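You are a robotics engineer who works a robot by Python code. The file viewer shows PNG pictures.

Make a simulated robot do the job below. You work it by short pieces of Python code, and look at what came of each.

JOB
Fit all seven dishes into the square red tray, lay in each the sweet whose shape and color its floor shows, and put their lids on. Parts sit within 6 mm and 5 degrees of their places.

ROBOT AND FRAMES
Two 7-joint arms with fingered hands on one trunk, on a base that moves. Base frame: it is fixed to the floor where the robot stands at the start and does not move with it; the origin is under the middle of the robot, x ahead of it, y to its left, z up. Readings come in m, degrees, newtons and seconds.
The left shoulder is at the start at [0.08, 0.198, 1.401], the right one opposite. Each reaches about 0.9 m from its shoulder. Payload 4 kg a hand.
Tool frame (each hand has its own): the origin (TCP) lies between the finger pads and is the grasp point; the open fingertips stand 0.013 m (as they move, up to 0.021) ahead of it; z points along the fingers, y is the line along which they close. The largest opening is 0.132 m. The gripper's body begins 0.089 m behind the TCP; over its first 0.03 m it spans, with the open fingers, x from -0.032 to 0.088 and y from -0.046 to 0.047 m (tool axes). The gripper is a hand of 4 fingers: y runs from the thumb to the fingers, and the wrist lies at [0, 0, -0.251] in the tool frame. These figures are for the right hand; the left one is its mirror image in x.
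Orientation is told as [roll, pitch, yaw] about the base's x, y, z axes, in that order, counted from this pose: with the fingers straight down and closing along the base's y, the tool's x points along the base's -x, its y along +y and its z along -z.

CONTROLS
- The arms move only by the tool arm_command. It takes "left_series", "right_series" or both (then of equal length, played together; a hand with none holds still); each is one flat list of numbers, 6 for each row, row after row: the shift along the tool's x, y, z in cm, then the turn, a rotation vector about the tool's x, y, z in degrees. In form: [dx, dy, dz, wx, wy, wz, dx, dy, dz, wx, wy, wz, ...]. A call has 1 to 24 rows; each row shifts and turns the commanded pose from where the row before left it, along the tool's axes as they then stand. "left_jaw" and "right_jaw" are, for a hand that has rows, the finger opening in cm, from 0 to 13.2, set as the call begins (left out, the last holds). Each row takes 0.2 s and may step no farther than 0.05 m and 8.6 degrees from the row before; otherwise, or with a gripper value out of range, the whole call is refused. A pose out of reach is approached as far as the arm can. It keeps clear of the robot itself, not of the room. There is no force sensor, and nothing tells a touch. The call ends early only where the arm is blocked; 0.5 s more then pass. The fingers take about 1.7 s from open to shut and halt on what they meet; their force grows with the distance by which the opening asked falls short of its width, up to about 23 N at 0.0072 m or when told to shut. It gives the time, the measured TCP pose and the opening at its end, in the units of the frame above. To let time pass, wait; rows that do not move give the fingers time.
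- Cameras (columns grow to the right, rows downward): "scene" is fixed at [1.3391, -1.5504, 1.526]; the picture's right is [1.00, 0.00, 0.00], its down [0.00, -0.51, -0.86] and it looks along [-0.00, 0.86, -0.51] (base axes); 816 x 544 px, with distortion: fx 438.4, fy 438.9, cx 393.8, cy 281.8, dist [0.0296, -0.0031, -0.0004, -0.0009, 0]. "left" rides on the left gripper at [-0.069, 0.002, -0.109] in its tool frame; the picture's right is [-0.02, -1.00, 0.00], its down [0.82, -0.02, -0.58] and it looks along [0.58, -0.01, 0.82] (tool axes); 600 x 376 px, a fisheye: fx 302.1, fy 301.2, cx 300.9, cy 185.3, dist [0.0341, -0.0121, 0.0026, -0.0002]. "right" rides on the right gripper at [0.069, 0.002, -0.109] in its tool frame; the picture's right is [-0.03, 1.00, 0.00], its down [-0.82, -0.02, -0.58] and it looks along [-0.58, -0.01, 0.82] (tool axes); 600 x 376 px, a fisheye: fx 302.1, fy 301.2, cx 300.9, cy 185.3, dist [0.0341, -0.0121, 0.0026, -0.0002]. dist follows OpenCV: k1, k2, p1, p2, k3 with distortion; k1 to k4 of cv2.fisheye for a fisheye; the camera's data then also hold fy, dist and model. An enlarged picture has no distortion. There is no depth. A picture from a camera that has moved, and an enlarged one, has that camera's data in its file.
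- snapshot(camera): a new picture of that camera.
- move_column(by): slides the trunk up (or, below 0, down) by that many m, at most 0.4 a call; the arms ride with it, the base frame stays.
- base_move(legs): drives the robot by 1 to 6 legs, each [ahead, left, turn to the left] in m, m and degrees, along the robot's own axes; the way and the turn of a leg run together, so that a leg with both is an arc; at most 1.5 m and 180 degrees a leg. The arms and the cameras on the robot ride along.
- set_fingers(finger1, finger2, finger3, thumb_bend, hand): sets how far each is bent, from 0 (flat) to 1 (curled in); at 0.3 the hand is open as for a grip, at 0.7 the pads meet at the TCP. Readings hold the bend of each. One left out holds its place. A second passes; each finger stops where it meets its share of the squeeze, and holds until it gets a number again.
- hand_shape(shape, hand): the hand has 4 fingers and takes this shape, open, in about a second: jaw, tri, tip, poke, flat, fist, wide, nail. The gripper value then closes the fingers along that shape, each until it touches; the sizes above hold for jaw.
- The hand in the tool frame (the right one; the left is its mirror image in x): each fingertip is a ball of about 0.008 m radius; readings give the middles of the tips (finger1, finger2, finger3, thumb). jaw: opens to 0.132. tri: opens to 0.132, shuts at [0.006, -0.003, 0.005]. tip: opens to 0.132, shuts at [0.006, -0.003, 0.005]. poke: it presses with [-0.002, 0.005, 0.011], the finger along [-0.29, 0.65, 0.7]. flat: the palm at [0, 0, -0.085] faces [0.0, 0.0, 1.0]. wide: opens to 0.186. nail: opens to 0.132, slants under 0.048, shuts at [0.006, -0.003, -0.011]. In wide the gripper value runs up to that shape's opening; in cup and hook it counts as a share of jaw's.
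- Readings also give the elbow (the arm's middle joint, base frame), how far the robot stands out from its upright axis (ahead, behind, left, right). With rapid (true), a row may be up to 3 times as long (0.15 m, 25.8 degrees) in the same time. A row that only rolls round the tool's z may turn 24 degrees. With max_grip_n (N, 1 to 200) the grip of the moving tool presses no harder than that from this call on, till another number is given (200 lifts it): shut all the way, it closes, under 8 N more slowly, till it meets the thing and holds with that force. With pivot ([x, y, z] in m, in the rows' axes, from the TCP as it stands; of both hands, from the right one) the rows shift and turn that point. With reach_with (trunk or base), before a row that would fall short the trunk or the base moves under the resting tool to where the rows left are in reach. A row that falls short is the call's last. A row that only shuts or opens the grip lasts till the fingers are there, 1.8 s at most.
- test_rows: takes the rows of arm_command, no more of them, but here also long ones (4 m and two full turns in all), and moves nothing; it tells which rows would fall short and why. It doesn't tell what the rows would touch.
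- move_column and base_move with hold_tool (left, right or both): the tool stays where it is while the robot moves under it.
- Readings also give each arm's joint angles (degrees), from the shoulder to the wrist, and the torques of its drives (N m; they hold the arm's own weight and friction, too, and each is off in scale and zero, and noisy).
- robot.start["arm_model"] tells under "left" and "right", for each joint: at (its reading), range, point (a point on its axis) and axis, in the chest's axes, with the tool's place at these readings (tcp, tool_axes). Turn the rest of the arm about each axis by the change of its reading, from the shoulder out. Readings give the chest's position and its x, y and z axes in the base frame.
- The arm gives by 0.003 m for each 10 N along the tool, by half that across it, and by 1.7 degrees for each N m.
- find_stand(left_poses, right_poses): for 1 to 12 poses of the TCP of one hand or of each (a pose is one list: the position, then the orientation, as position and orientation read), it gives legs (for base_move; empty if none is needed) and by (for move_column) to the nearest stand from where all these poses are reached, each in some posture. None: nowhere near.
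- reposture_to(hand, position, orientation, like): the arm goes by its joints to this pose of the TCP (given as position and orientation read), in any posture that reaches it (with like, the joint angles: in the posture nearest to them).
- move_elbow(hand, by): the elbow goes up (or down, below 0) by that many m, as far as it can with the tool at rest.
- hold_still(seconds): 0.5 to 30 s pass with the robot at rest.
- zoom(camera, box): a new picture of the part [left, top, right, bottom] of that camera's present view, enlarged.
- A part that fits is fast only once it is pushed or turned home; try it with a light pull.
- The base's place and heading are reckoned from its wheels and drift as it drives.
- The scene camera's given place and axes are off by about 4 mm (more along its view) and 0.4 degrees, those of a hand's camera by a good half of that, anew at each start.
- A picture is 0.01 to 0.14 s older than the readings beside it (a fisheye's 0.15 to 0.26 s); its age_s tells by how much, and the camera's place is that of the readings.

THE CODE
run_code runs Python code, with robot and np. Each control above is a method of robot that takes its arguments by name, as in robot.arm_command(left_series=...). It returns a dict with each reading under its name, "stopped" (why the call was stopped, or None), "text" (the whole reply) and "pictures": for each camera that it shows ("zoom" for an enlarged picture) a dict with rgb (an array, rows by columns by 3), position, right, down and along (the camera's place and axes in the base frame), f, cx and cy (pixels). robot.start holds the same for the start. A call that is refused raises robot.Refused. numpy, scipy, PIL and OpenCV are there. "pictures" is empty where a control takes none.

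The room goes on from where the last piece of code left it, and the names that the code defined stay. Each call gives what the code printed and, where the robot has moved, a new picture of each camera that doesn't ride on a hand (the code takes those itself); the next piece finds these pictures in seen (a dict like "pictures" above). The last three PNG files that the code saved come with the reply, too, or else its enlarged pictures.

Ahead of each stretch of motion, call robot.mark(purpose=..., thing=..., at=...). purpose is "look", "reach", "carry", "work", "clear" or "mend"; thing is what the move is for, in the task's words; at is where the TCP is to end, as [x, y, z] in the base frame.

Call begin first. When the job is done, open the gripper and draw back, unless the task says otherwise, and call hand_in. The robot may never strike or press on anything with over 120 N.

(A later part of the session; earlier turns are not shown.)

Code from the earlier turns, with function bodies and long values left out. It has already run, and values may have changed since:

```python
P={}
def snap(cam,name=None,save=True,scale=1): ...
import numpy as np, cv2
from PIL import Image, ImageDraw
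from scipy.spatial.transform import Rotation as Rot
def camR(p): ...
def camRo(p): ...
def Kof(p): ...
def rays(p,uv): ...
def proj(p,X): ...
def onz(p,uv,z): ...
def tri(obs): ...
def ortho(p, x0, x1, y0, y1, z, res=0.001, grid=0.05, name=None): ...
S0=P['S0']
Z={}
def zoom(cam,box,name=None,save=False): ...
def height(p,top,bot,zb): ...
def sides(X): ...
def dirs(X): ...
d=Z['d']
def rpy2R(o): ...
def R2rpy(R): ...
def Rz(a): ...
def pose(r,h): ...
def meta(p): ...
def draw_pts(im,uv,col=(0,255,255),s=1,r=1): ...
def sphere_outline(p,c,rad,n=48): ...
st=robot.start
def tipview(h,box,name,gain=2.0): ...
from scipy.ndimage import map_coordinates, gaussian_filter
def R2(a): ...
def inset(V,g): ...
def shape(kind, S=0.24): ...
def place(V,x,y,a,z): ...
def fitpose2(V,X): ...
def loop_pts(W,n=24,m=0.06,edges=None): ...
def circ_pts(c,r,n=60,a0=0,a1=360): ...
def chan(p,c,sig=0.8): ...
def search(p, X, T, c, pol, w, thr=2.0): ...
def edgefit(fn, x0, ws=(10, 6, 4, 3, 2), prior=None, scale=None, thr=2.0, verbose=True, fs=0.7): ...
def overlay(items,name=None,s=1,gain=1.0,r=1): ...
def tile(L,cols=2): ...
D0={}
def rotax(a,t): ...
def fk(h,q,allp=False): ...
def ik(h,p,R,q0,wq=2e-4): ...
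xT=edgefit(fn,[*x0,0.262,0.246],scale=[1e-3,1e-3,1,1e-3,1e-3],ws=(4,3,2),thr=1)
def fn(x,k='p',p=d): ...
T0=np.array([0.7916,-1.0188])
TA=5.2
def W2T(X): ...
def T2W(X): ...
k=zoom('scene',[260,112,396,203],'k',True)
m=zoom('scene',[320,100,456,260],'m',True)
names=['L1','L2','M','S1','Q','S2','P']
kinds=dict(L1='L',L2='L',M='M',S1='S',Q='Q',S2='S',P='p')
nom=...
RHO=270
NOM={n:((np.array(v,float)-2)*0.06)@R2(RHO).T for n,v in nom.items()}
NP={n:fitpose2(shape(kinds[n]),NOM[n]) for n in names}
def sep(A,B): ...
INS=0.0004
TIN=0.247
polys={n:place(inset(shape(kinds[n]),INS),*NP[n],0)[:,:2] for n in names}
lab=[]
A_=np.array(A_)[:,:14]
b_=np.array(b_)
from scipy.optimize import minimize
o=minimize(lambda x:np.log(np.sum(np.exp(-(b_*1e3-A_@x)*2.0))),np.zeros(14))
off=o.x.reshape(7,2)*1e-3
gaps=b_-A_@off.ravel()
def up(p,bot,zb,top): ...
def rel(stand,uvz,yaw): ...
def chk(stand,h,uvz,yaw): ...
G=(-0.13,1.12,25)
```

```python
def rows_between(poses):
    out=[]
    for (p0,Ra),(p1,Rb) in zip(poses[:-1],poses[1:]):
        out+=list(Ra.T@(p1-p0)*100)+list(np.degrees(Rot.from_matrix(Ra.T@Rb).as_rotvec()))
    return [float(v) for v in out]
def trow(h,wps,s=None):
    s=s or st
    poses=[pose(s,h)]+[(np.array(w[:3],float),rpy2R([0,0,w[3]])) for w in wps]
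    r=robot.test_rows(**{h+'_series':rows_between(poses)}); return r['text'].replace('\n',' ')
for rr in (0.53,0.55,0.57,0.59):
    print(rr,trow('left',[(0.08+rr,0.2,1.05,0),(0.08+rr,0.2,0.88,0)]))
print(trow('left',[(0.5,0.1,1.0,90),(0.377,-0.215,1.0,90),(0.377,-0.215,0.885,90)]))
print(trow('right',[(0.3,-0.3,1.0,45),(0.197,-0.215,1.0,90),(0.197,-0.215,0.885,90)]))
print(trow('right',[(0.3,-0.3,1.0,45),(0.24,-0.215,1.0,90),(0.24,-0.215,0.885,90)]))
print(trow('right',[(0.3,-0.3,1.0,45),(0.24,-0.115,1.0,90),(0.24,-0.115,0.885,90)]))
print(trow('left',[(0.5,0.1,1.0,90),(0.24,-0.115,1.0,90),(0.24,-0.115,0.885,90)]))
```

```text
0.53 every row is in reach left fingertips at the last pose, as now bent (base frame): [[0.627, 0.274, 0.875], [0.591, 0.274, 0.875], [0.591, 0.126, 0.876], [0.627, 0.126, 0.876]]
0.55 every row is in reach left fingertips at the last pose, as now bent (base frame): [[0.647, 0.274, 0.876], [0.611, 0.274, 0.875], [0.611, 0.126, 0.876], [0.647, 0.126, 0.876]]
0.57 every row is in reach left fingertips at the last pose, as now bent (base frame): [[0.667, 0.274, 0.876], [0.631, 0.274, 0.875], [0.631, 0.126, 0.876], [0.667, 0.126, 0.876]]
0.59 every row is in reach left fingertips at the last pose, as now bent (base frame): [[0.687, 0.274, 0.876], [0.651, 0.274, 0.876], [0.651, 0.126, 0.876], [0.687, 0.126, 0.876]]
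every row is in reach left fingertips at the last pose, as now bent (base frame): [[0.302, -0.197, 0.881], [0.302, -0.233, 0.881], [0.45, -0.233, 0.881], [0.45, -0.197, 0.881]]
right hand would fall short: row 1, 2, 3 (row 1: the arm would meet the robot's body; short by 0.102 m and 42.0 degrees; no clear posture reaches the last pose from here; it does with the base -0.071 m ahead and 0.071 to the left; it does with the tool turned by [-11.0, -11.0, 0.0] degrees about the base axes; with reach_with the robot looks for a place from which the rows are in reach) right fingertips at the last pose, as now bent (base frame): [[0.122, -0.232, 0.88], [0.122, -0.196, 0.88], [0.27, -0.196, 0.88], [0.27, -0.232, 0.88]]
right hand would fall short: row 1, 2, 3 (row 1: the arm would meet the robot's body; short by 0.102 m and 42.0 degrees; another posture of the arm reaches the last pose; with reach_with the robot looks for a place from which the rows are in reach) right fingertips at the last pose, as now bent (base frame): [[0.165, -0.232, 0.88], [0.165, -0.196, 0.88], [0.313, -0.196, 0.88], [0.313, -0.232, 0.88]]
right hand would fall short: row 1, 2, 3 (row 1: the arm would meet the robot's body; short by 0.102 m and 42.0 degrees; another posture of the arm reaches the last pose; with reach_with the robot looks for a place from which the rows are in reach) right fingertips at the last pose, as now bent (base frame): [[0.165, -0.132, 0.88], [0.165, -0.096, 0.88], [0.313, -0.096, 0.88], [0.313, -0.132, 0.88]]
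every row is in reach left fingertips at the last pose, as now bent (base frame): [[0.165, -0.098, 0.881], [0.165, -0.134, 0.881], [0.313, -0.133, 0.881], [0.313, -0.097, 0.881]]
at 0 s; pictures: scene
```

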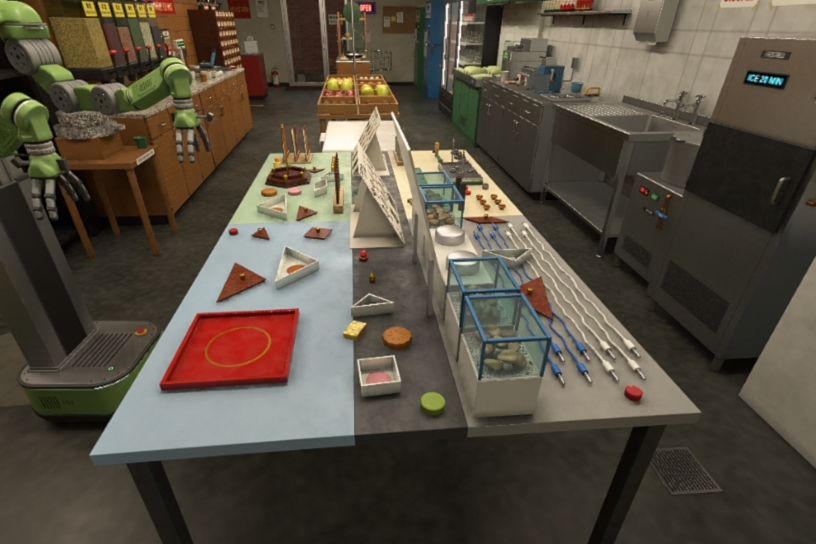

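```python
lib5=r'''
import copy
# LOC: pose of the table frame in the robot's reading frame
def O2T(X): X=np.array(X,float); Y=X.copy(); Y[...,:2]=(X[...,:2]-LOC[:2])@R2(LOC[2]); return Y
def T2O(X): X=np.array(X,float); Y=X.copy(); Y[...,:2]=X[...,:2]@R2(LOC[2]).T+LOC[:2]; return Y
def upd(r):
    global ST
    if 'left_position' in r or 'right_position' in r: ST={**ST,**{k:v for k,v in r.items() if k!='pictures'}}
    return r
def hp(h,s=None):
    p,R=pose(s or ST,h); return O2T(p),Rz(-LOC[2])@R
def basepose():
    x,y,a=ST['robot x, y, heading']; return np.r_[O2T([x,y]),a-LOC[2]]
def status(hs=('left','right')):
    for h in hs:
        p,R=hp(h); print(h,p.round(4),R2rpy(R).round(2),'gap',ST[h+'_finger_gap'],'q',ST[h+'_joint angles'])
    print('base',basepose().round(3),'chest z',ST['chest position'][2],'t',ST['time_s'],'stopped',ST.get('stopped'))
def yawof(h):
    return R2rpy(hp(h)[1])[2]
def Y(a): return rpy2R([0,0,a])
def traj(h,wps,v=0.2,w=38,blend=0.04,vend=None,start=None):
    """wps: (pos, R or yaw[, speed]) in the table frame; -> dense timed path"""
    p0,R0_=start or hp(h); Ps=[p0]; Rs=[R0_]; Vs=[]
    for q in wps:
        Ps.append(np.array(q[0],float)); Rs.append(Y(q[1]) if np.isscalar(q[1]) else q[1]); Vs.append(q[2] if len(q)>2 else v)
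    dt=0.02; DP=[];DR=[]
    for i in range(len(wps)):
        rv=Rot.from_matrix(Rs[i+1]@Rs[i].T).as_rotvec(); T=max(np.linalg.norm(Ps[i+1]-Ps[i])/Vs[i],np.degrees(np.linalg.norm(rv))/w,0.1)
        n=int(np.ceil(T/dt))
        for k in range(n): DP.append(Ps[i]+(Ps[i+1]-Ps[i])*k/n); DR.append(Rot.from_rotvec(rv*k/n).as_matrix()@Rs[i])
    DP.append(Ps[-1]); DR.append(Rs[-1]); DP=np.array(DP); DR=np.array(DR)
    m=15; pad=lambda A:np.concatenate([np.repeat(A[:1],m,0),A,np.repeat(A[-1:],m,0)])
    sm=lambda A:np.array([A[k:k+m+1].mean(0) for k in range(len(A)-m)])
    DP=sm(pad(DP)); DR=sm(pad(DR)); u,s,vt=np.linalg.svd(DR); DR=u@vt
    return DP,DR
def sample(tr,n):
    DP,DR=tr; t=np.linspace(0,len(DP)-1,n+1); out=[]
    for x in t:
        k=min(int(x),len(DP)-2); f=x-k; M=DR[k]*(1-f)+DR[k+1]*f; u,s,vt=np.linalg.svd(M); out.append((DP[k]*(1-f)+DP[k+1]*f,u@vt))
    return out
def rows_between(poses):
    out=[]
    for (p0,Ra),(p1,Rb) in zip(poses[:-1],poses[1:]):
        out+=list(Ra.T@(p1-p0)*100)+list(np.degrees(Rot.from_matrix(Ra.T@Rb).as_rotvec()))
    return [round(float(v),4) for v in out]
def move(left=None,right=None,lj=None,rj=None,test=False,force=False,nmin=1,quiet=False,extra={},**kw):
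    trs={h:traj(h,w_,**kw) for h,w_ in (('left',left),('right',right)) if w_ is not None}
    n=max(nmin,max(int(np.ceil((len(t[0])-1)*0.02/0.2)) for t in trs.values()))
    rows={h:rows_between(sample(t,n)) for h,t in trs.items()}
    if n<=24: tr={h+'_series':r for h,r in rows.items()}
    else: tr={h+'_series':rows_between(sample(t,24)) for h,t in trs.items()}
    txt=robot.test_rows(**tr)['text']; ok='every row is in reach' in txt and 'fall short' not in txt
    if test or not ok: print(n,'rows:',txt.split('fingertips at')[0][:600] if ok else txt[:900])
    if test: return ok
    if not ok and not force: raise RuntimeError('not in reach')
    parts=int(np.ceil(n/24)); cut=np.linspace(0,n,parts+1).round().astype(int)
    for k in range(parts):
        a={h+'_series':r[cut[k]*6:cut[k+1]*6] for h,r in rows.items()}
        if lj is not None: a['left_jaw']=lj
        if rj is not None: a['right_jaw']=rj
        r=upd(robot.arm_command(**a,**extra))
        if r['stopped']: print('STOPPED',r['stopped']); status(); raise RuntimeError('stopped')
    if not quiet: status(tuple(trs))
    return r
def jaw(h,cm,n=1,**kw):
    r=upd(robot.arm_command(**{h+'_series':[0.]*6*n,h+'_jaw':cm},**kw)); print(h,'gap',ST[h+'_finger_gap'],'bend',ST[h+'_bend'],r['stopped']); return r
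def mark(purpose,thing,at): robot.mark(purpose=purpose,thing=thing,at=[round(float(v),3) for v in T2O(at)])
def legs_to(stands,frm=None):
    cur=basepose() if frm is None else np.array(frm,float); legs=[]
    for s in stands:
        d=(np.array(s[:2])-cur[:2])@R2(cur[2]); a=(s[2]-cur[2]+180)%360-180; t=np.radians(a)
        if abs(t)>1e-4: d=np.linalg.solve(np.array([[np.sin(t),-(1-np.cos(t))],[1-np.cos(t),np.sin(t)]])/t,d)
        legs.append([round(float(d[0]),4),round(float(d[1]),4),round(float(a),2)]); cur=np.array(s,float)
    return legs
def drive(stands,**kw):
    legs=legs_to(stands); print('legs',legs); r=upd(robot.base_move(legs=legs,**kw)); status(); return r
def ride(pt,yaw,stand,frm=None):
    """table pose, now, of a hand that is to be at (pt,yaw) when the base is at stand"""
    b=basepose() if frm is None else np.array(frm,float); d=(np.array(pt[:2])-stand[:2])@R2(stand[2])
    return np.r_[d@R2(b[2]).T+b[:2],pt[2]],yaw-stand[2]+b[2]
'''
open('lib.py','a').write(lib5); exec(lib5)
LOC=np.array([*T0,TA]); ST={k:v for k,v in robot.start.items() if k!='pictures'}
status()
G=np.array([-0.12,1.17,15.])
wl=ride((0.335,1.655,1.185),23,G); wr=ride((0.31,1.40,1.10),94,G); print(wl,wr,legs_to([G]))
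move(left=[wl],right=[wr],test=True)
```

```text
left [-0.0614  1.0502  1.1176] [ 0.   0.  -5.2] gap 0.132 q [-17.6, 42.7, 35.6, 35.6, 117.6, 150.7, -134.7]
right [-0.3425  0.719   1.0569] [ 0.1  0.1 -5.1] gap 0.1318 q [24.1, -40.7, 92.4, 66.3, 106.5, 163.2, -7.6]
base [-0.696  1.088 -5.1  ] chest z 1.4009 t 0.0 stopped None
(array([-0.1019,  1.3873,  1.185 ]), np.float64(2.8999999999999995)) (array([-0.213 ,  1.1565,  1.1   ]), np.float64(73.9)) [[0.5837, 0.0319, 20.1]]
13 rows: right hand would fall short: row 2, 3, 4 (row 2: the arm would meet the robot's body; short by 0.033 m and 6.0 degrees; no clear posture reaches the last pose from here; it does with the base 0.0 m ahead and -0.1 to the left and the trunk moved by -0.15; with reach_with the robot looks for a place from which the rows are in reach)
left fingertips at the last pose, as now bent (base frame): [[0.57, 0.43, 1.18], [0.534, 0.425, 1.18], [0.555, 0.278, 1.181], [0.591, 0.283, 1.181]]
right fingertips at the last pose, as now bent (base frame): [[0.398, 0.111, 1.095], [0.405, 0.146, 1.095], [0.55, 0.118, 1.095], [0.543, 0.083, 1.095]]
at 0 s; pictures: scene
```

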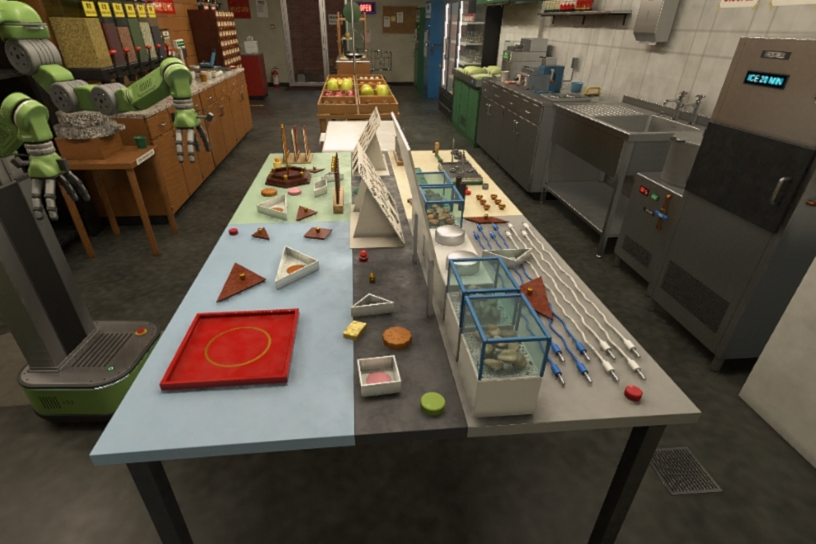

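```python
def trow(h,wps,s=None):
    s=s or ST
    poses=[pose(s,h)]+[(np.array(w[:3],float),rpy2R([0,0,w[3]])) for w in wps]
    r=robot.test_rows(**{h+'_series':rows_between(poses)}); return r['text'].split('fingertips at')[0].replace('\n',' ')
for tgt in [(0.5,-0.2,1.05,30),(0.5,-0.1,1.1,50),(0.5,-0.05,1.0,60),(0.48,0.0,0.95,74),(0.474,0.115,0.9,74),(0.53,0.13,0.88,74)]:
    print(tgt,trow('right',[(0.48,-0.3,1.04,10),tgt]))
```

```text
(0.5, -0.2, 1.05, 30) every row is in reach right 
(0.5, -0.1, 1.1, 50) every row is in reach right 
(0.5, -0.05, 1.0, 60) every row is in reach right 
(0.48, 0.0, 0.95, 74) every row is in reach right 
(0.474, 0.115, 0.9, 74) every row is in reach right 
(0.53, 0.13, 0.88, 74) every row is in reach right
at 0 s; pictures: scene
```

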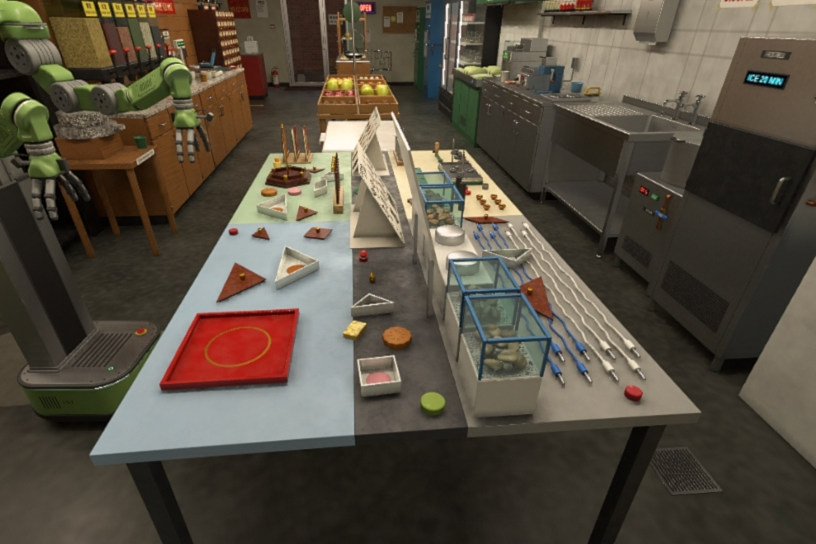

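```python
def o2t_wp(x,y,z,yaw): return (O2T([x,y,z]),yaw-LOC[2])
wr=[o2t_wp(0.47,-0.27,1.04,15),o2t_wp(0.435,0.0,1.02,74)]
if move(left=[wl],right=wr,test=True):
    mark('reach','parallelogram dish and small triangular dish',(0.30,1.283,1.02))
    move(left=[wl],right=wr,lj=1.8,rj=2.2)
    drive([G])
    snap('left','L1',scale=2);snap('right','R1',scale=2)
```

```text
12 rows: every row is in reach
left 
left [-0.1045  1.3875  1.1848] [-0.  -0.2  3.1] gap 0.0185 q [18.0, 22.4, 83.6, 11.1, 109.8, 159.5, -169.8]
right [-0.2626  1.0484  1.0198] [-0.2  0.2 68.7] gap 0.0213 q [-29.6, -16.9, 72.7, 58.4, 117.0, 151.0, -17.2]
base [-0.696  1.088 -5.1  ] chest z 1.4047 t 3.8 stopped None
legs [[0.5837, 0.0319, 20.1]]
left [0.3321 1.6581 1.1844] [ 0.2  0.  23.4] gap 0.0185 q [18.0, 22.4, 83.7, 11.0, 109.8, 159.5, -169.9]
right [0.3023 1.2847 1.0193] [-0.2  0.2 89.1] gap 0.0213 q [-29.5, -16.9, 72.7, 58.3, 117.0, 151.1, -17.2]
base [-0.118  1.167 15.   ] chest z 1.4045 t 8.3 stopped None
at 8 s; pictures: scene, L1.png, R1.png
```

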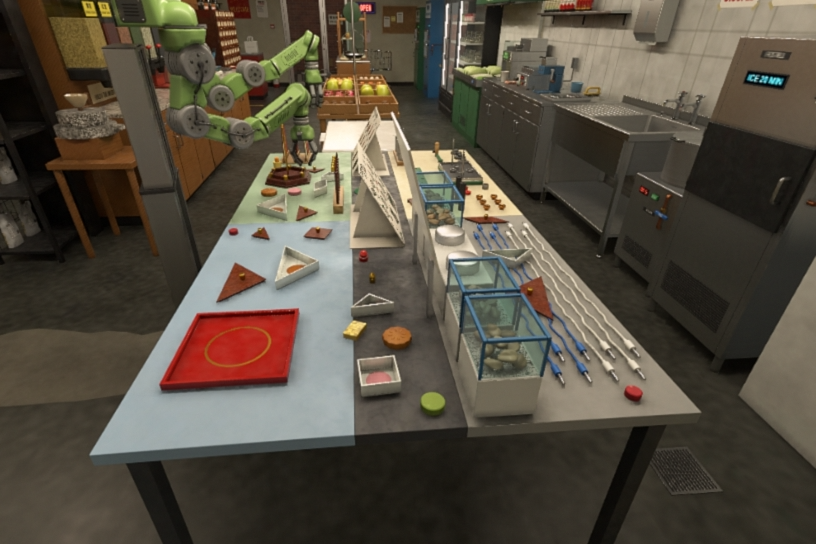

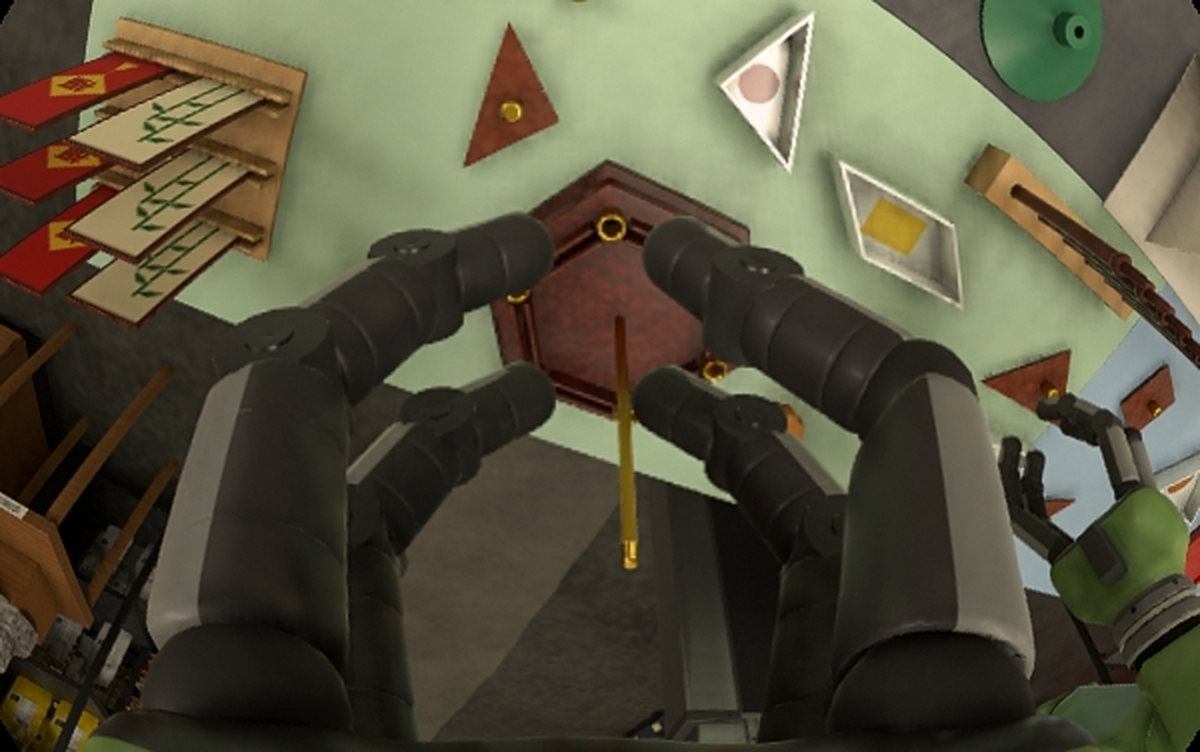

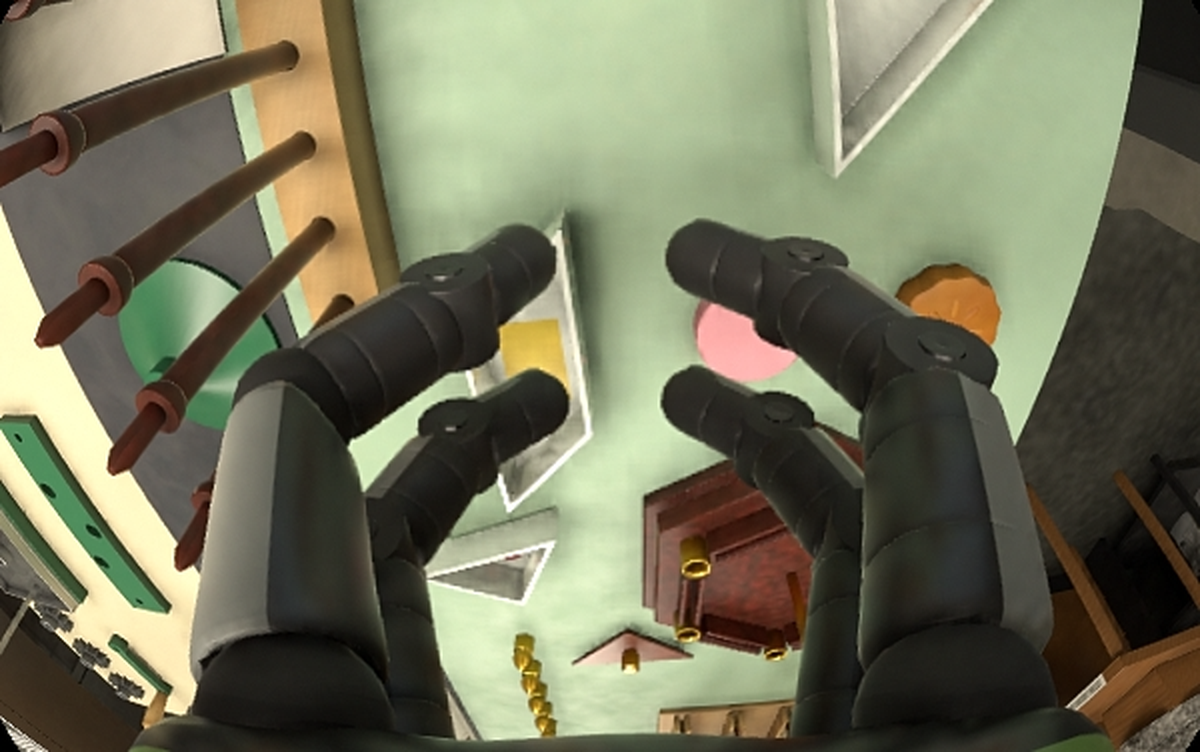

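```python
uv=proj(S0,T2W(np.array([0.3,1.285,1.08])))[0]; print(uv)
p=zoom('scene',[uv[0]-68,uv[1]-45,uv[0]+68,uv[1]+46],'hs')
Image.fromarray(p['rgb']).crop((250,80,570,460)).resize((960,1140),Image.LANCZOS).save('hs.png')
print(ST['right_fingertips'],ST['right_bend'])
zoom('left',[470,170,600,300],'hl',True);
```

```text
[306.7601 148.0219]
[[0.0174, 0.0193, 0.0045], [-0.0178, 0.0194, 0.0048], [-0.0185, -0.0189, 0.0051], [0.0184, -0.0192, 0.0049]] [0.64, 0.64, 0.64, 0.63]
at 8 s; pictures: hs.png, hl.png
```

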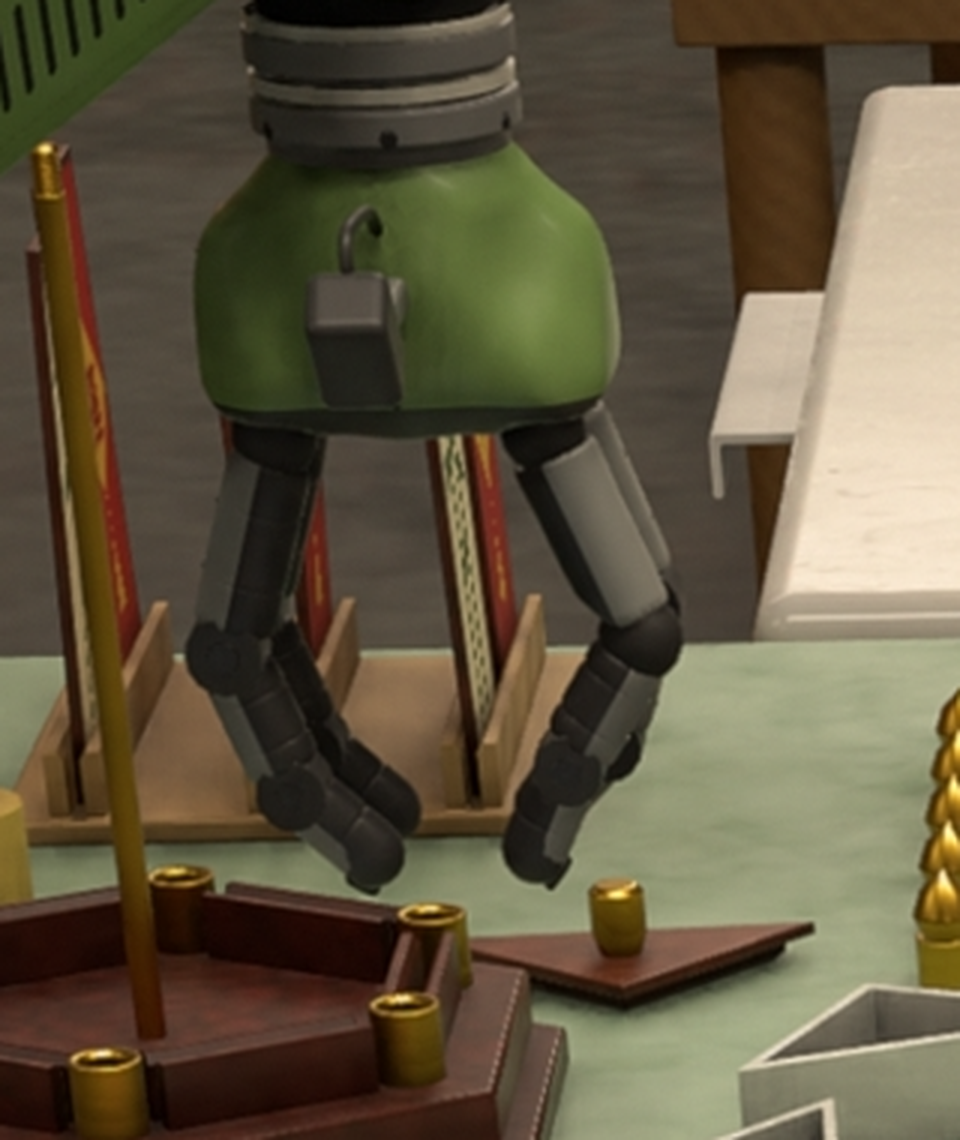

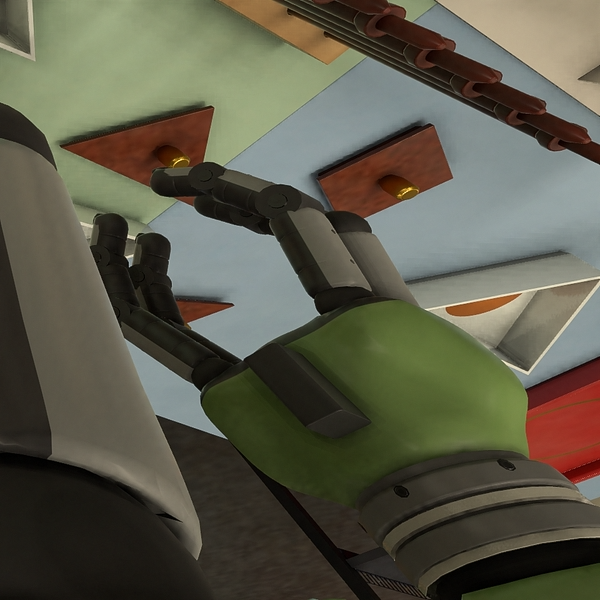

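```python
lib6=r'''
_CH={}
def chan(p,c,sig=0.8):
    key=(id(p['rgb']),c)
    if key not in _CH:
        if len(_CH)>150: _CH.clear()
        I=p['rgb'].astype(np.float32)
        if c=='col': _CH[key]=(p['rgb'],[gaussian_filter(I[...,k],sig) for k in range(3)]); return _CH[key][1]
        G={'lum':lambda:I.mean(2),'r':lambda:I[...,0],'g':lambda:I[...,1],'b':lambda:I[...,2],
           'red':lambda:255*(I[...,0]-I[...,2])/(I[...,0]+I[...,2]+30),'rg':lambda:255*(I[...,0]-I[...,1])/(I[...,0]+I[...,1]+30),
           'yel':lambda:255*(I[...,1]-I[...,2])/(I[...,1]+I[...,2]+30)}[c]()
        _CH[key]=(p['rgb'],gaussian_filter(G,sig))
    return _CH[key][1]
def cor(p,loc=None,dl=None,ex=None):
    """picture with its camera place corrected and given in the table frame"""
    q=dict(p); cam=p['cam']; dl=CAL[cam] if dl is None else dl
    loc=(np.array([*T0,TA]) if cam=='scene' else (LOCS[p['loc']] if loc is None else loc))
    if cam=='scene':
        R=camRo(p).T; pos=np.array(p['position'])+R@dl[:3]; R=R@Rot.from_rotvec(np.radians(dl[3:])).as_matrix()
    else:
        tp,tR=p['tool']
        if ex is not None: tp2=tp+ex[:3]; tR2=Rot.from_rotvec(np.radians(ex[3:])).as_matrix()@tR
        else: tp2,tR2=tp,tR
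        Rc=tR.T@camRo(p).T; pc=tR.T@(np.array(p['position'])-tp)
        if cam in MOUNT: pc,Rc=MOUNT[cam]
        pos=tp2+tR2@(pc+dl[:3]); R=tR2@Rot.from_rotvec(np.radians(dl[3:])).as_matrix()@Rc
    Z_=Rz(-loc[2]); q['position']=Z_@(pos-[loc[0],loc[1],0]); R=Z_@R; q['right'],q['down'],q['along']=R.T
    return q
def finger_chain(t):
    t=np.array(t); sg=np.sign(t[1]) or 1; y=abs(t[1]); f=np.clip((y-0.008)/0.066,0,1.3); a3=np.radians(44-46*f)
    dip=t+[0,sg*0.021*np.sin(a3),-0.021*np.cos(a3)]; xb=0.018*np.sign(t[0])
    return [t,dip,np.array([(xb+t[0])/2,sg*(0.046+0.020*f),-0.044-0.001*f]),np.array([xb,sg*0.032,-0.092])]
def hand_mask(p,h,s,grow=0.0015):
    H,Wd=p['rgb'].shape[:2]; m=np.zeros((H,Wd),np.uint8); tp,tR=pose(s,h); q=p
    if p['cam']!='scene':
        q=cor(p,loc=np.zeros(3))
    for t in s[h+'_fingertips']:
        ch=finger_chain(t); rad=[0.008,0.0105,0.0125,0.012]
        for i in range(3):
            for f in np.linspace(0,1,8):
                c=tp+tR@(ch[i]*(1-f)+ch[i+1]*f); O=sphere_outline(q,c,rad[i]*(1-f)+rad[i+1]*f+grow,20)
                if np.min((O-q['position'])@np.array(q['along']))<0.004: continue
                cv2.fillConvexPoly(m,np.clip(proj(q,O),-9000,9000).astype(np.int32),1)
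    return m>0
def tag(p,cam,name=None):
    p['cam']=cam; p['loc']=len(LOCS)-1; p['st']=ST
    if cam!='scene': p['tool']=pose(ST,cam); p['_mask']=hand_mask(p,cam,ST)
    if name: P[name]=p
    return p
def snap(cam,name=None,save=False,scale=2):
    p=tag(robot.snapshot(camera=cam)['pictures'][cam],cam,name)
    if save: im=Image.fromarray(p['rgb']); im.resize((int(im.width*scale),int(im.height*scale)),Image.LANCZOS).save(f'{name or cam}.png')
    return p
def zoom(cam,box,name=None,save=False):
    p=tag(robot.zoom(camera=cam,box=[int(b) for b in box])['pictures']['zoom'],cam,name)
    if save: Image.fromarray(p['rgb']).save(f'{name}.png')
    return p
def zoomon(cam,X,name=None,pad=12,save=False,minw=None):
    """enlarge what holds the table-frame points X"""
    f=cor(snap(cam)); uv=proj(f,X); H,Wd=f['rgb'].shape[:2]; minw=minw or (136 if cam=='scene' else 100)
    lo=uv.min(0)-pad; hi=uv.max(0)+pad; c=(lo+hi)/2; sz=np.maximum(hi-lo,[minw,minw*0.66])
    lo=np.clip(c-sz/2,0,[Wd-20,H-20]); hi=np.clip(c+sz/2,20,[Wd,H])
    return zoom(cam,[lo[0],lo[1],hi[0],hi[1]],name,save)
def newloc(loc=None):
    global LOC
    LOCS.append((LOC if loc is None else np.array(loc)).copy()); LOC=LOCS[-1]
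def rim(kind,ps,z,out=None,inn=None):
    V=shape(kind); return place(inset(V,INS if out is None else out),*ps[:3],z),place(inset(V,INS+WALL if inn is None else inn),*ps[:3],z)
def rim_items(q,kind,ps,z,n=20,out=None,inn=None):
    A,B=rim(kind,ps,z,out,inn); return [(q,*loop_pts(A,n),'lum',1),(q,*loop_pts(B,n),'lum',-1)]
def showmask(p,name):
    im=p['rgb'].copy(); e=cv2.Canny(p['_mask'].astype(np.uint8)*255,50,100)>0; im[e]=(255,0,255)
    Image.fromarray(im).resize((im.shape[1]*2,im.shape[0]*2)).save(name+'.png')
'''
open('lib.py','a').write(lib6); exec(lib6)
CAL={c:np.zeros(6) for c in ('scene','left','right')}; MOUNT={}; WALL=0.003
LOCS=[LOC.copy()]; LOC=LOCS[0]
st0={k:v for k,v in robot.start.items() if k!='pictures'}
for nm,p in list(Z.items())+[('S0',S0)]:
    if nm in 'abcdefghkm' or nm=='S0': p['cam']='scene'; P['s_'+nm]=p
for nm,h in (('L0','left'),('R0','right')): P[nm].update(cam=h,loc=0,tool=pose(st0,h),st=st0)
newloc()
for nm,h in (('L0','left'),('L1','left'),('R0','right'),('R1','right')):
    p=P[nm]
    if nm[1]=='1': tag(p,h)
    tp,tR=p['tool']; print(nm,tR.T@(p['position']-tp),(tR.T@camRo(p).T).T.ravel())
OBJ={nm:np.r_[W2T(x[:2]),x[2]-TA] for nm,x in D0.items()}; KIND=dict(LA='L',LB='L',SA='S',SB='S',SQ='Q',M='M',PA='p')
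ZD=0.882
zl=zoomon('left',np.vstack([rim(KIND[n],OBJ[n],ZD)[0] for n in ('SB','PA')]),'L1z')
zr=zoomon('right',np.vstack([rim(KIND[n],OBJ[n],ZD)[0] for n in ('SB','PA')]),'R1z')
zr2=zoom('right',[390,0,520,100],'R1z2')
it=[]
for p in (zl,zr,zr2):
    for n in ('SB','PA','LB'): it+=rim_items(cor(p),KIND[n],OBJ[n],ZD)
overlay(it,'o'); showmask(P['R1'],'mk')
```

```text
L0 [-0.0681  0.0004 -0.1085] [-0.0274 -0.9996 -0.0025  0.8162 -0.0209 -0.5774  0.5771 -0.0178  0.8164]
L1 [-0.0676  0.002  -0.1094] [-0.0261 -0.9997 -0.0027  0.8161 -0.0198 -0.5776  0.5773 -0.0173  0.8163]
R0 [ 0.0691  0.0012 -0.1087] [-0.0282  0.9996  0.0012 -0.8157 -0.0223 -0.5781 -0.5778 -0.0173  0.816 ]
R1 [ 0.071   0.001  -0.1091] [-0.026   0.9997 -0.0001 -0.8161 -0.0213 -0.5775 -0.5773 -0.015   0.8164]
at 8 s; pictures: o.png, mk.png
```

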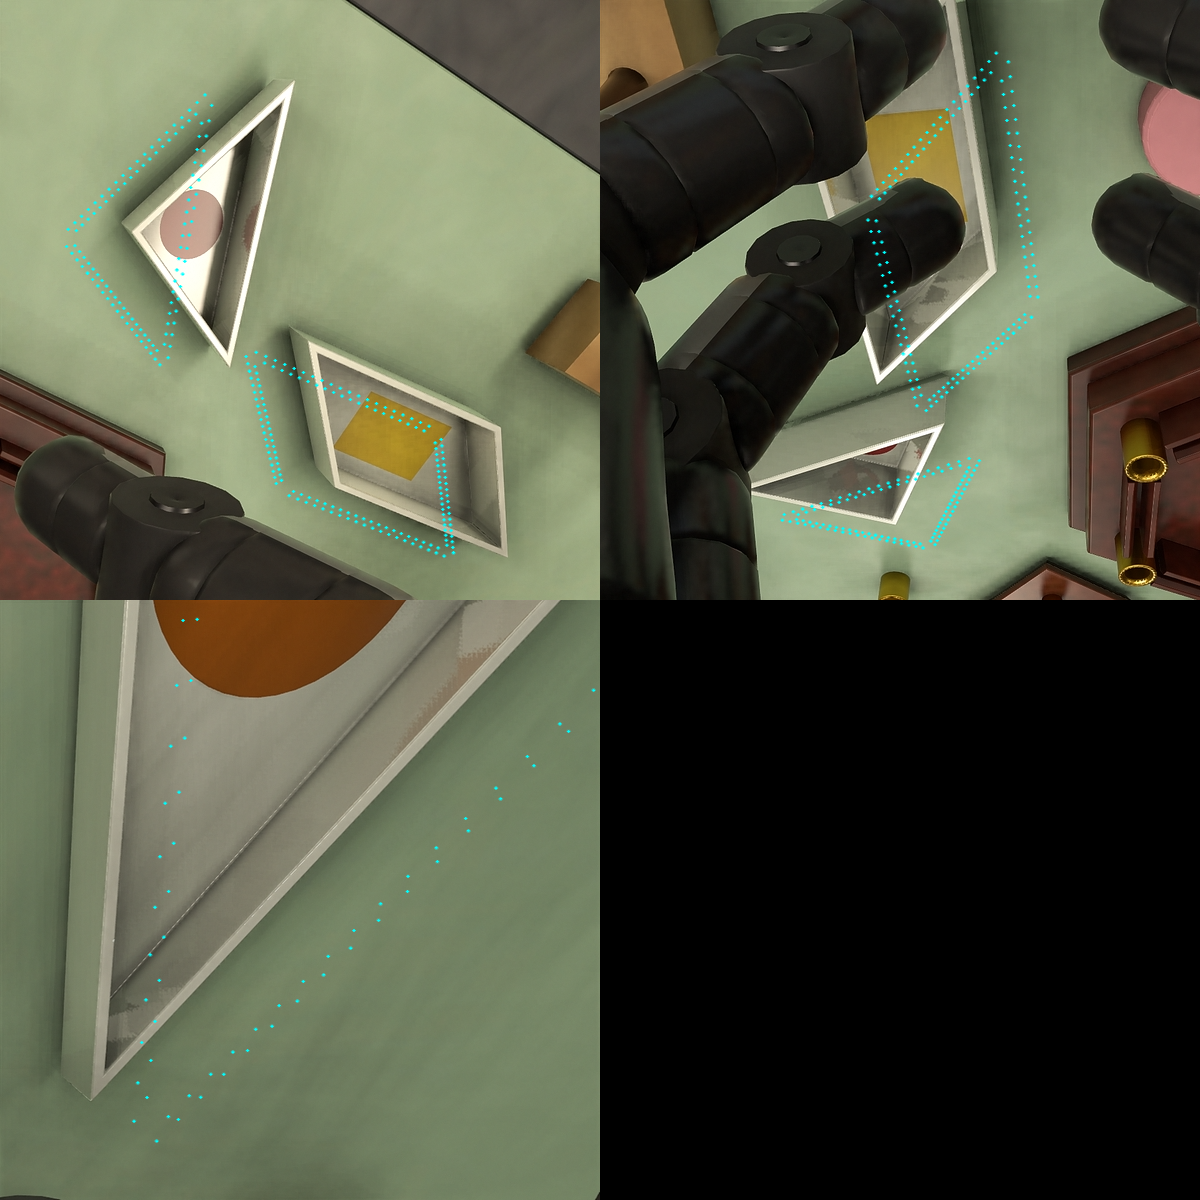

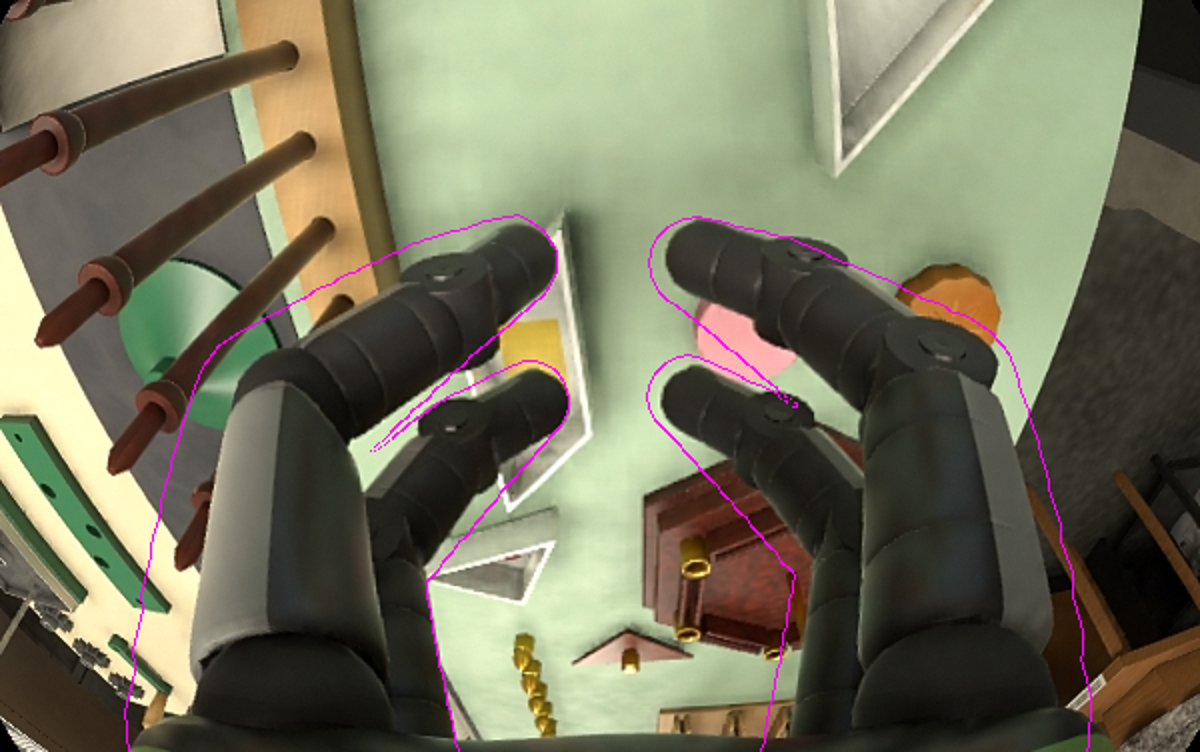

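```python
lib7=r'''
class Bundle:
    def __init__(s): s.x={}; s.pr={}; s.obs={}; s.extra={}
    def add(s,k,v,sig,mean=None):
        v=np.atleast_1d(np.array(v,float)); s.x[k]=v.copy(); s.pr[k]=((v if mean is None else np.atleast_1d(np.array(mean,float))).copy(),np.ones(len(v))*np.array(sig,float))
    def vkeys(s,p):
        if p['cam']=='scene': return ['cal_scene']
        k=('ex',p['cam'],p['st']['time_s'])
        if k not in s.x: s.add(k,np.zeros(6),[5e-4]*3+[0.08]*3)
        kl=('loc',p['loc'])
        if kl not in s.x: s.add(kl,LOCS[p['loc']],[0.05,0.05,2])
        return ['cal_'+p['cam'],kl,k]
    def pic(s,p,x=None):
        x=x or s.x; k=s.vkeys(p)
        return cor(p,dl=x[k[0]]) if p['cam']=='scene' else cor(p,x[k[1]],x[k[0]],x[k[2]])
    def see(s,name,p,keys,fn,sig=1.5,thr=2.0):
        s.obs[name]=dict(p=p,keys=s.vkeys(p)+list(keys),fn=fn,M=None,sig=sig,thr=thr)
    def items(s,o,x=None):
        x=x or s.x; q=s.pic(o['p'],x); return [(q,*it) for it in o['fn'](x,q)]
    def match(s,names,w):
        for n in names:
            o=s.obs[n]; o['M']=[search(*it,w,o['thr']) for it in s.items(o)]; o['w']=w
    def res(s,o,x):
        its=s.items(o,x); X=np.vstack([it[1][m[2]] for it,m in zip(its,o['M'])])
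        if not len(X): return np.zeros(0)
        q=np.vstack([m[0][m[2]] for m in o['M']]); n=np.vstack([m[1][m[2]] for m in o['M']])
        return np.sum((proj(its[0][0],X)-q)*n,1)
    def solve(s,free=None,iters=3):
        free=list(s.x) if free is None else list(free); idx={}; N=0
        for k in free: idx[k]=slice(N,N+len(s.x[k])); N+=len(s.x[k])
        sc=np.concatenate([s.pr[k][1] for k in free])
        for it in range(iters):
            H=np.eye(N); g=np.concatenate([(s.x[k]-s.pr[k][0])/s.pr[k][1] for k in free])
            for o in list(s.obs.values())+list(s.extra.values()):
                ks=[k for k in dict.fromkeys(o['keys']) if k in idx]
                if not ks or ('r' not in o and o['M'] is None): continue
                f=(lambda x:o['r'](x)) if 'r' in o else (lambda x:s.res(o,x))
                r=f(s.x)
                if not len(r): continue
                J=[];I=[]
                for k in ks:
                    for j in range(len(s.x[k])):
                        x=dict(s.x); v=x[k].copy(); v[j]+=s.pr[k][1][j]*1e-3; x[k]=v; J.append((f(x)-r)/1e-3); I.append(idx[k].start+j)
                J=np.array(J).T
                wt=np.ones(len(r)) if 'r' in o else 1/(1+(r/max(0.8,o['w']/4))**2)/o['sig']**2
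                H[np.ix_(I,I)]+=J.T@(J*wt[:,None]); g[I]+=J.T@(r*wt)
            d=-np.linalg.solve(H,g)*sc
            for k in free: s.x[k]=s.x[k]+d[idx[k]]
        sd=np.sqrt(np.diag(np.linalg.inv(H)))*sc; s.sd={k:sd[idx[k]] for k in free}; s.sync()
    def sync(s):
        global LOC
        for c in CAL: CAL[c]=s.x['cal_'+c]
        for i in range(len(LOCS)):
            if ('loc',i) in s.x: LOCS[i]=s.x[('loc',i)].copy()
        LOC=LOCS[-1]
    def run(s,names,ws=(8,5,3,2),free=None,iters=2):
        for w in ws: s.match(names,w); s.solve(free,iters)
        s.report(names)
    def report(s,names):
        for n in names:
            o=s.obs[n]; r=s.res(o,s.x); tot=sum(len(m[2]) for m in o['M'])
            print(f'  {n}: {len(r)}/{tot} inl {int(np.sum(np.abs(r)<1))} med {np.median(np.abs(r)) if len(r) else -1:.2f}',end=';')
        print()
    def show(s,names,name='o',**kw): return overlay([it for n in names for it in s.items(s.obs[n])],name,**kw)
    def p(s,*ks):
        for k in ks: print(k,s.x[k].round(4),'+-',s.sd.get(k,np.zeros(1)).round(4))
def dish_fn(key,kind,zoff=None):
    def fn(x,q):
        z=x['zt'][0]+x['hd'][0]+(x[zoff][0] if zoff else 0); A,B=rim(kind,x[key],z,x['ins'][0],x['ins'][1])
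        return [(*loop_pts(A,20),'lum',1),(*loop_pts(B,20),'lum',-1)]
    return fn
def see_dish(pn,key,kind,zoff=None):
    BA.see(f'{pn}:{key}',P[pn],[key,'zt','hd','ins']+([zoff] if zoff else []),dish_fn(key,kind,zoff)); return f'{pn}:{key}'
def coarse(q,polys,rng=0.04,arng=2,astep=1,res=0.001,ch='lum',edge=False):
    """shift (dx,dy,da about the middle) that puts these rim midlines (list of closed 3D loops, one height) on bright ridges"""
    A=np.vstack(polys); c=A.mean(0); z=c[2]; lo=A.min(0)[:2]-rng-0.02; hi=A.max(0)[:2]+rng+0.02
    xs=np.arange(lo[0],hi[0],res); ys=np.arange(lo[1],hi[1],res); XX,YY=np.meshgrid(xs,ys); X=np.c_[XX.ravel(),YY.ravel(),np.full(XX.size,z)]
    uv=proj(q,X).astype(np.float32); U=uv[:,0].reshape(XX.shape); V=uv[:,1].reshape(XX.shape); H,Wd=q['rgb'].shape[:2]
    G=cv2.remap(chan(q,ch),U,V,cv2.INTER_LINEAR,borderMode=cv2.BORDER_REPLICATE); ok=(U>1)&(U<Wd-2)&(V>1)&(V<H-2)&(((X-q['position'])@q['along'])>0.01).reshape(XX.shape)
    if '_mask' in q: ok&=cv2.remap(q['_mask'].astype(np.uint8),U,V,cv2.INTER_NEAREST)==0
    Pn,Tn=map(np.vstack,zip(*[loop_pts(W,14) for W in polys])); Nn=np.c_[-Tn[:,1],Tn[:,0]]; best=(-1e9,); sh=np.arange(-rng,rng+1e-9,res); DX,DY=np.meshgrid(sh,sh); D=np.c_[DX.ravel(),DY.ravel()]
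    for a in np.arange(-arng,arng+1e-9,astep):
        Pp=(Pn[:,:2]-c[:2])@R2(a).T+c[:2]; Np=Nn@R2(a).T
        def at(Q,I): j=np.clip(np.rint((Q[None]+D[:,None]-lo)/res).astype(int),0,[len(xs)-1,len(ys)-1]); return I[j[...,1],j[...,0]]
        if edge: sc=np.clip(at(Pp+Np*0.002,G)-at(Pp-Np*0.002,G),-25,25)*edge*at(Pp,ok)
        else: m=at(Pp,G); sc=np.clip(np.minimum(m-at(Pp+Np*0.0035,G),m-at(Pp-Np*0.0035,G)),-10,25)*at(Pp,ok)
        sc=sc.mean(1); k=np.argmax(sc)
        if sc[k]>best[0]: best=(sc[k],D[k],a)
    return best[1],best[2],c[:2],best[0]
def shift_loc(d,a,c):
    """things seem shifted by d and turned by a about c: take that into the newest LOC"""
    global LOC
    L=LOCS[-1]; cO=(c+d)@R2(L[2]).T+L[:2]; na=L[2]+a; LOCS[-1]=np.r_[cO-c@R2(na).T,na]; LOC=LOCS[-1]
    k=('loc',len(LOCS)-1); BA.add(k,LOC,[0.05,0.05,2])
def mid(kind,ps,z): return place(inset(shape(kind),INS+WALL/2),*ps[:3],z)
'''
open('lib.py','a').write(lib7); exec(lib7)
MOUNT={'left':(np.array([-0.0685,0.0015,-0.109]),None),'right':(np.array([0.0695,0.0015,-0.109]),None)}
for h,ns in (('left',('L0','L1')),('right',('R0','R1'))):
    M_=sum(P[n]['tool'][1].T@camRo(P[n]).T for n in ns); u,s_,vt=np.linalg.svd(M_); MOUNT[h]=(MOUNT[h][0],u@vt)
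BA=Bundle()
BA.add('cal_scene',np.zeros(6),[0.004,0.004,0.008,0.4,0.4,0.4])
for h in ('left','right'): BA.add('cal_'+h,np.zeros(6),[0.002]*3+[0.25]*3)
BA.add('zt',0.85,0.005); BA.add('hd',0.032,0.002); BA.add('ins',[0.0004,0.0035],0.0005); BA.add(('loc',0),LOCS[0],[1e-4,1e-4,0.01])
for n in OBJ: BA.add(n,OBJ[n],[0.1,0.1,10])
ns=[see_dish('s_'+pn,n,KIND[n]) for pn,n in (('a','LA'),('b','SA'),('c','SQ'),('d','LB'),('d','SB'),('d','PA'),('e','M'))]
BA.match(ns,2)
for nm in ('L1z','R1z'):
    print(coarse(cor(P[nm]),[mid(KIND[n],OBJ[n],ZD) for n in ('SB','PA')]))
d_,a_,c_,sc=coarse(cor(P['L1z']),[mid(KIND[n],OBJ[n],ZD) for n in ('SB','PA')]); shift_loc(d_,a_,c_)
n2=[see_dish('L1z','SB','S'),see_dish('L1z','PA','p')]; BA.run(n2,ws=(6,4,2))
n3=[see_dish('R1z','SB','S'),see_dish('R1z','PA','p'),see_dish('R1z2','LB','L')]
BA.show(n2+n3)
```

```text
(array([ 0.016, -0.028]), np.float64(0.0), array([0.3485, 1.4921]), np.float32(21.080345))
(array([ 0.016, -0.021]), np.float64(0.0), array([0.3485, 1.4921]), np.float32(17.92139))
  L1z:SB: 120/120 inl 102 med 0.39;  L1z:PA: 160/160 inl 160 med 0.13;
at 8 s; pictures: o.png
```

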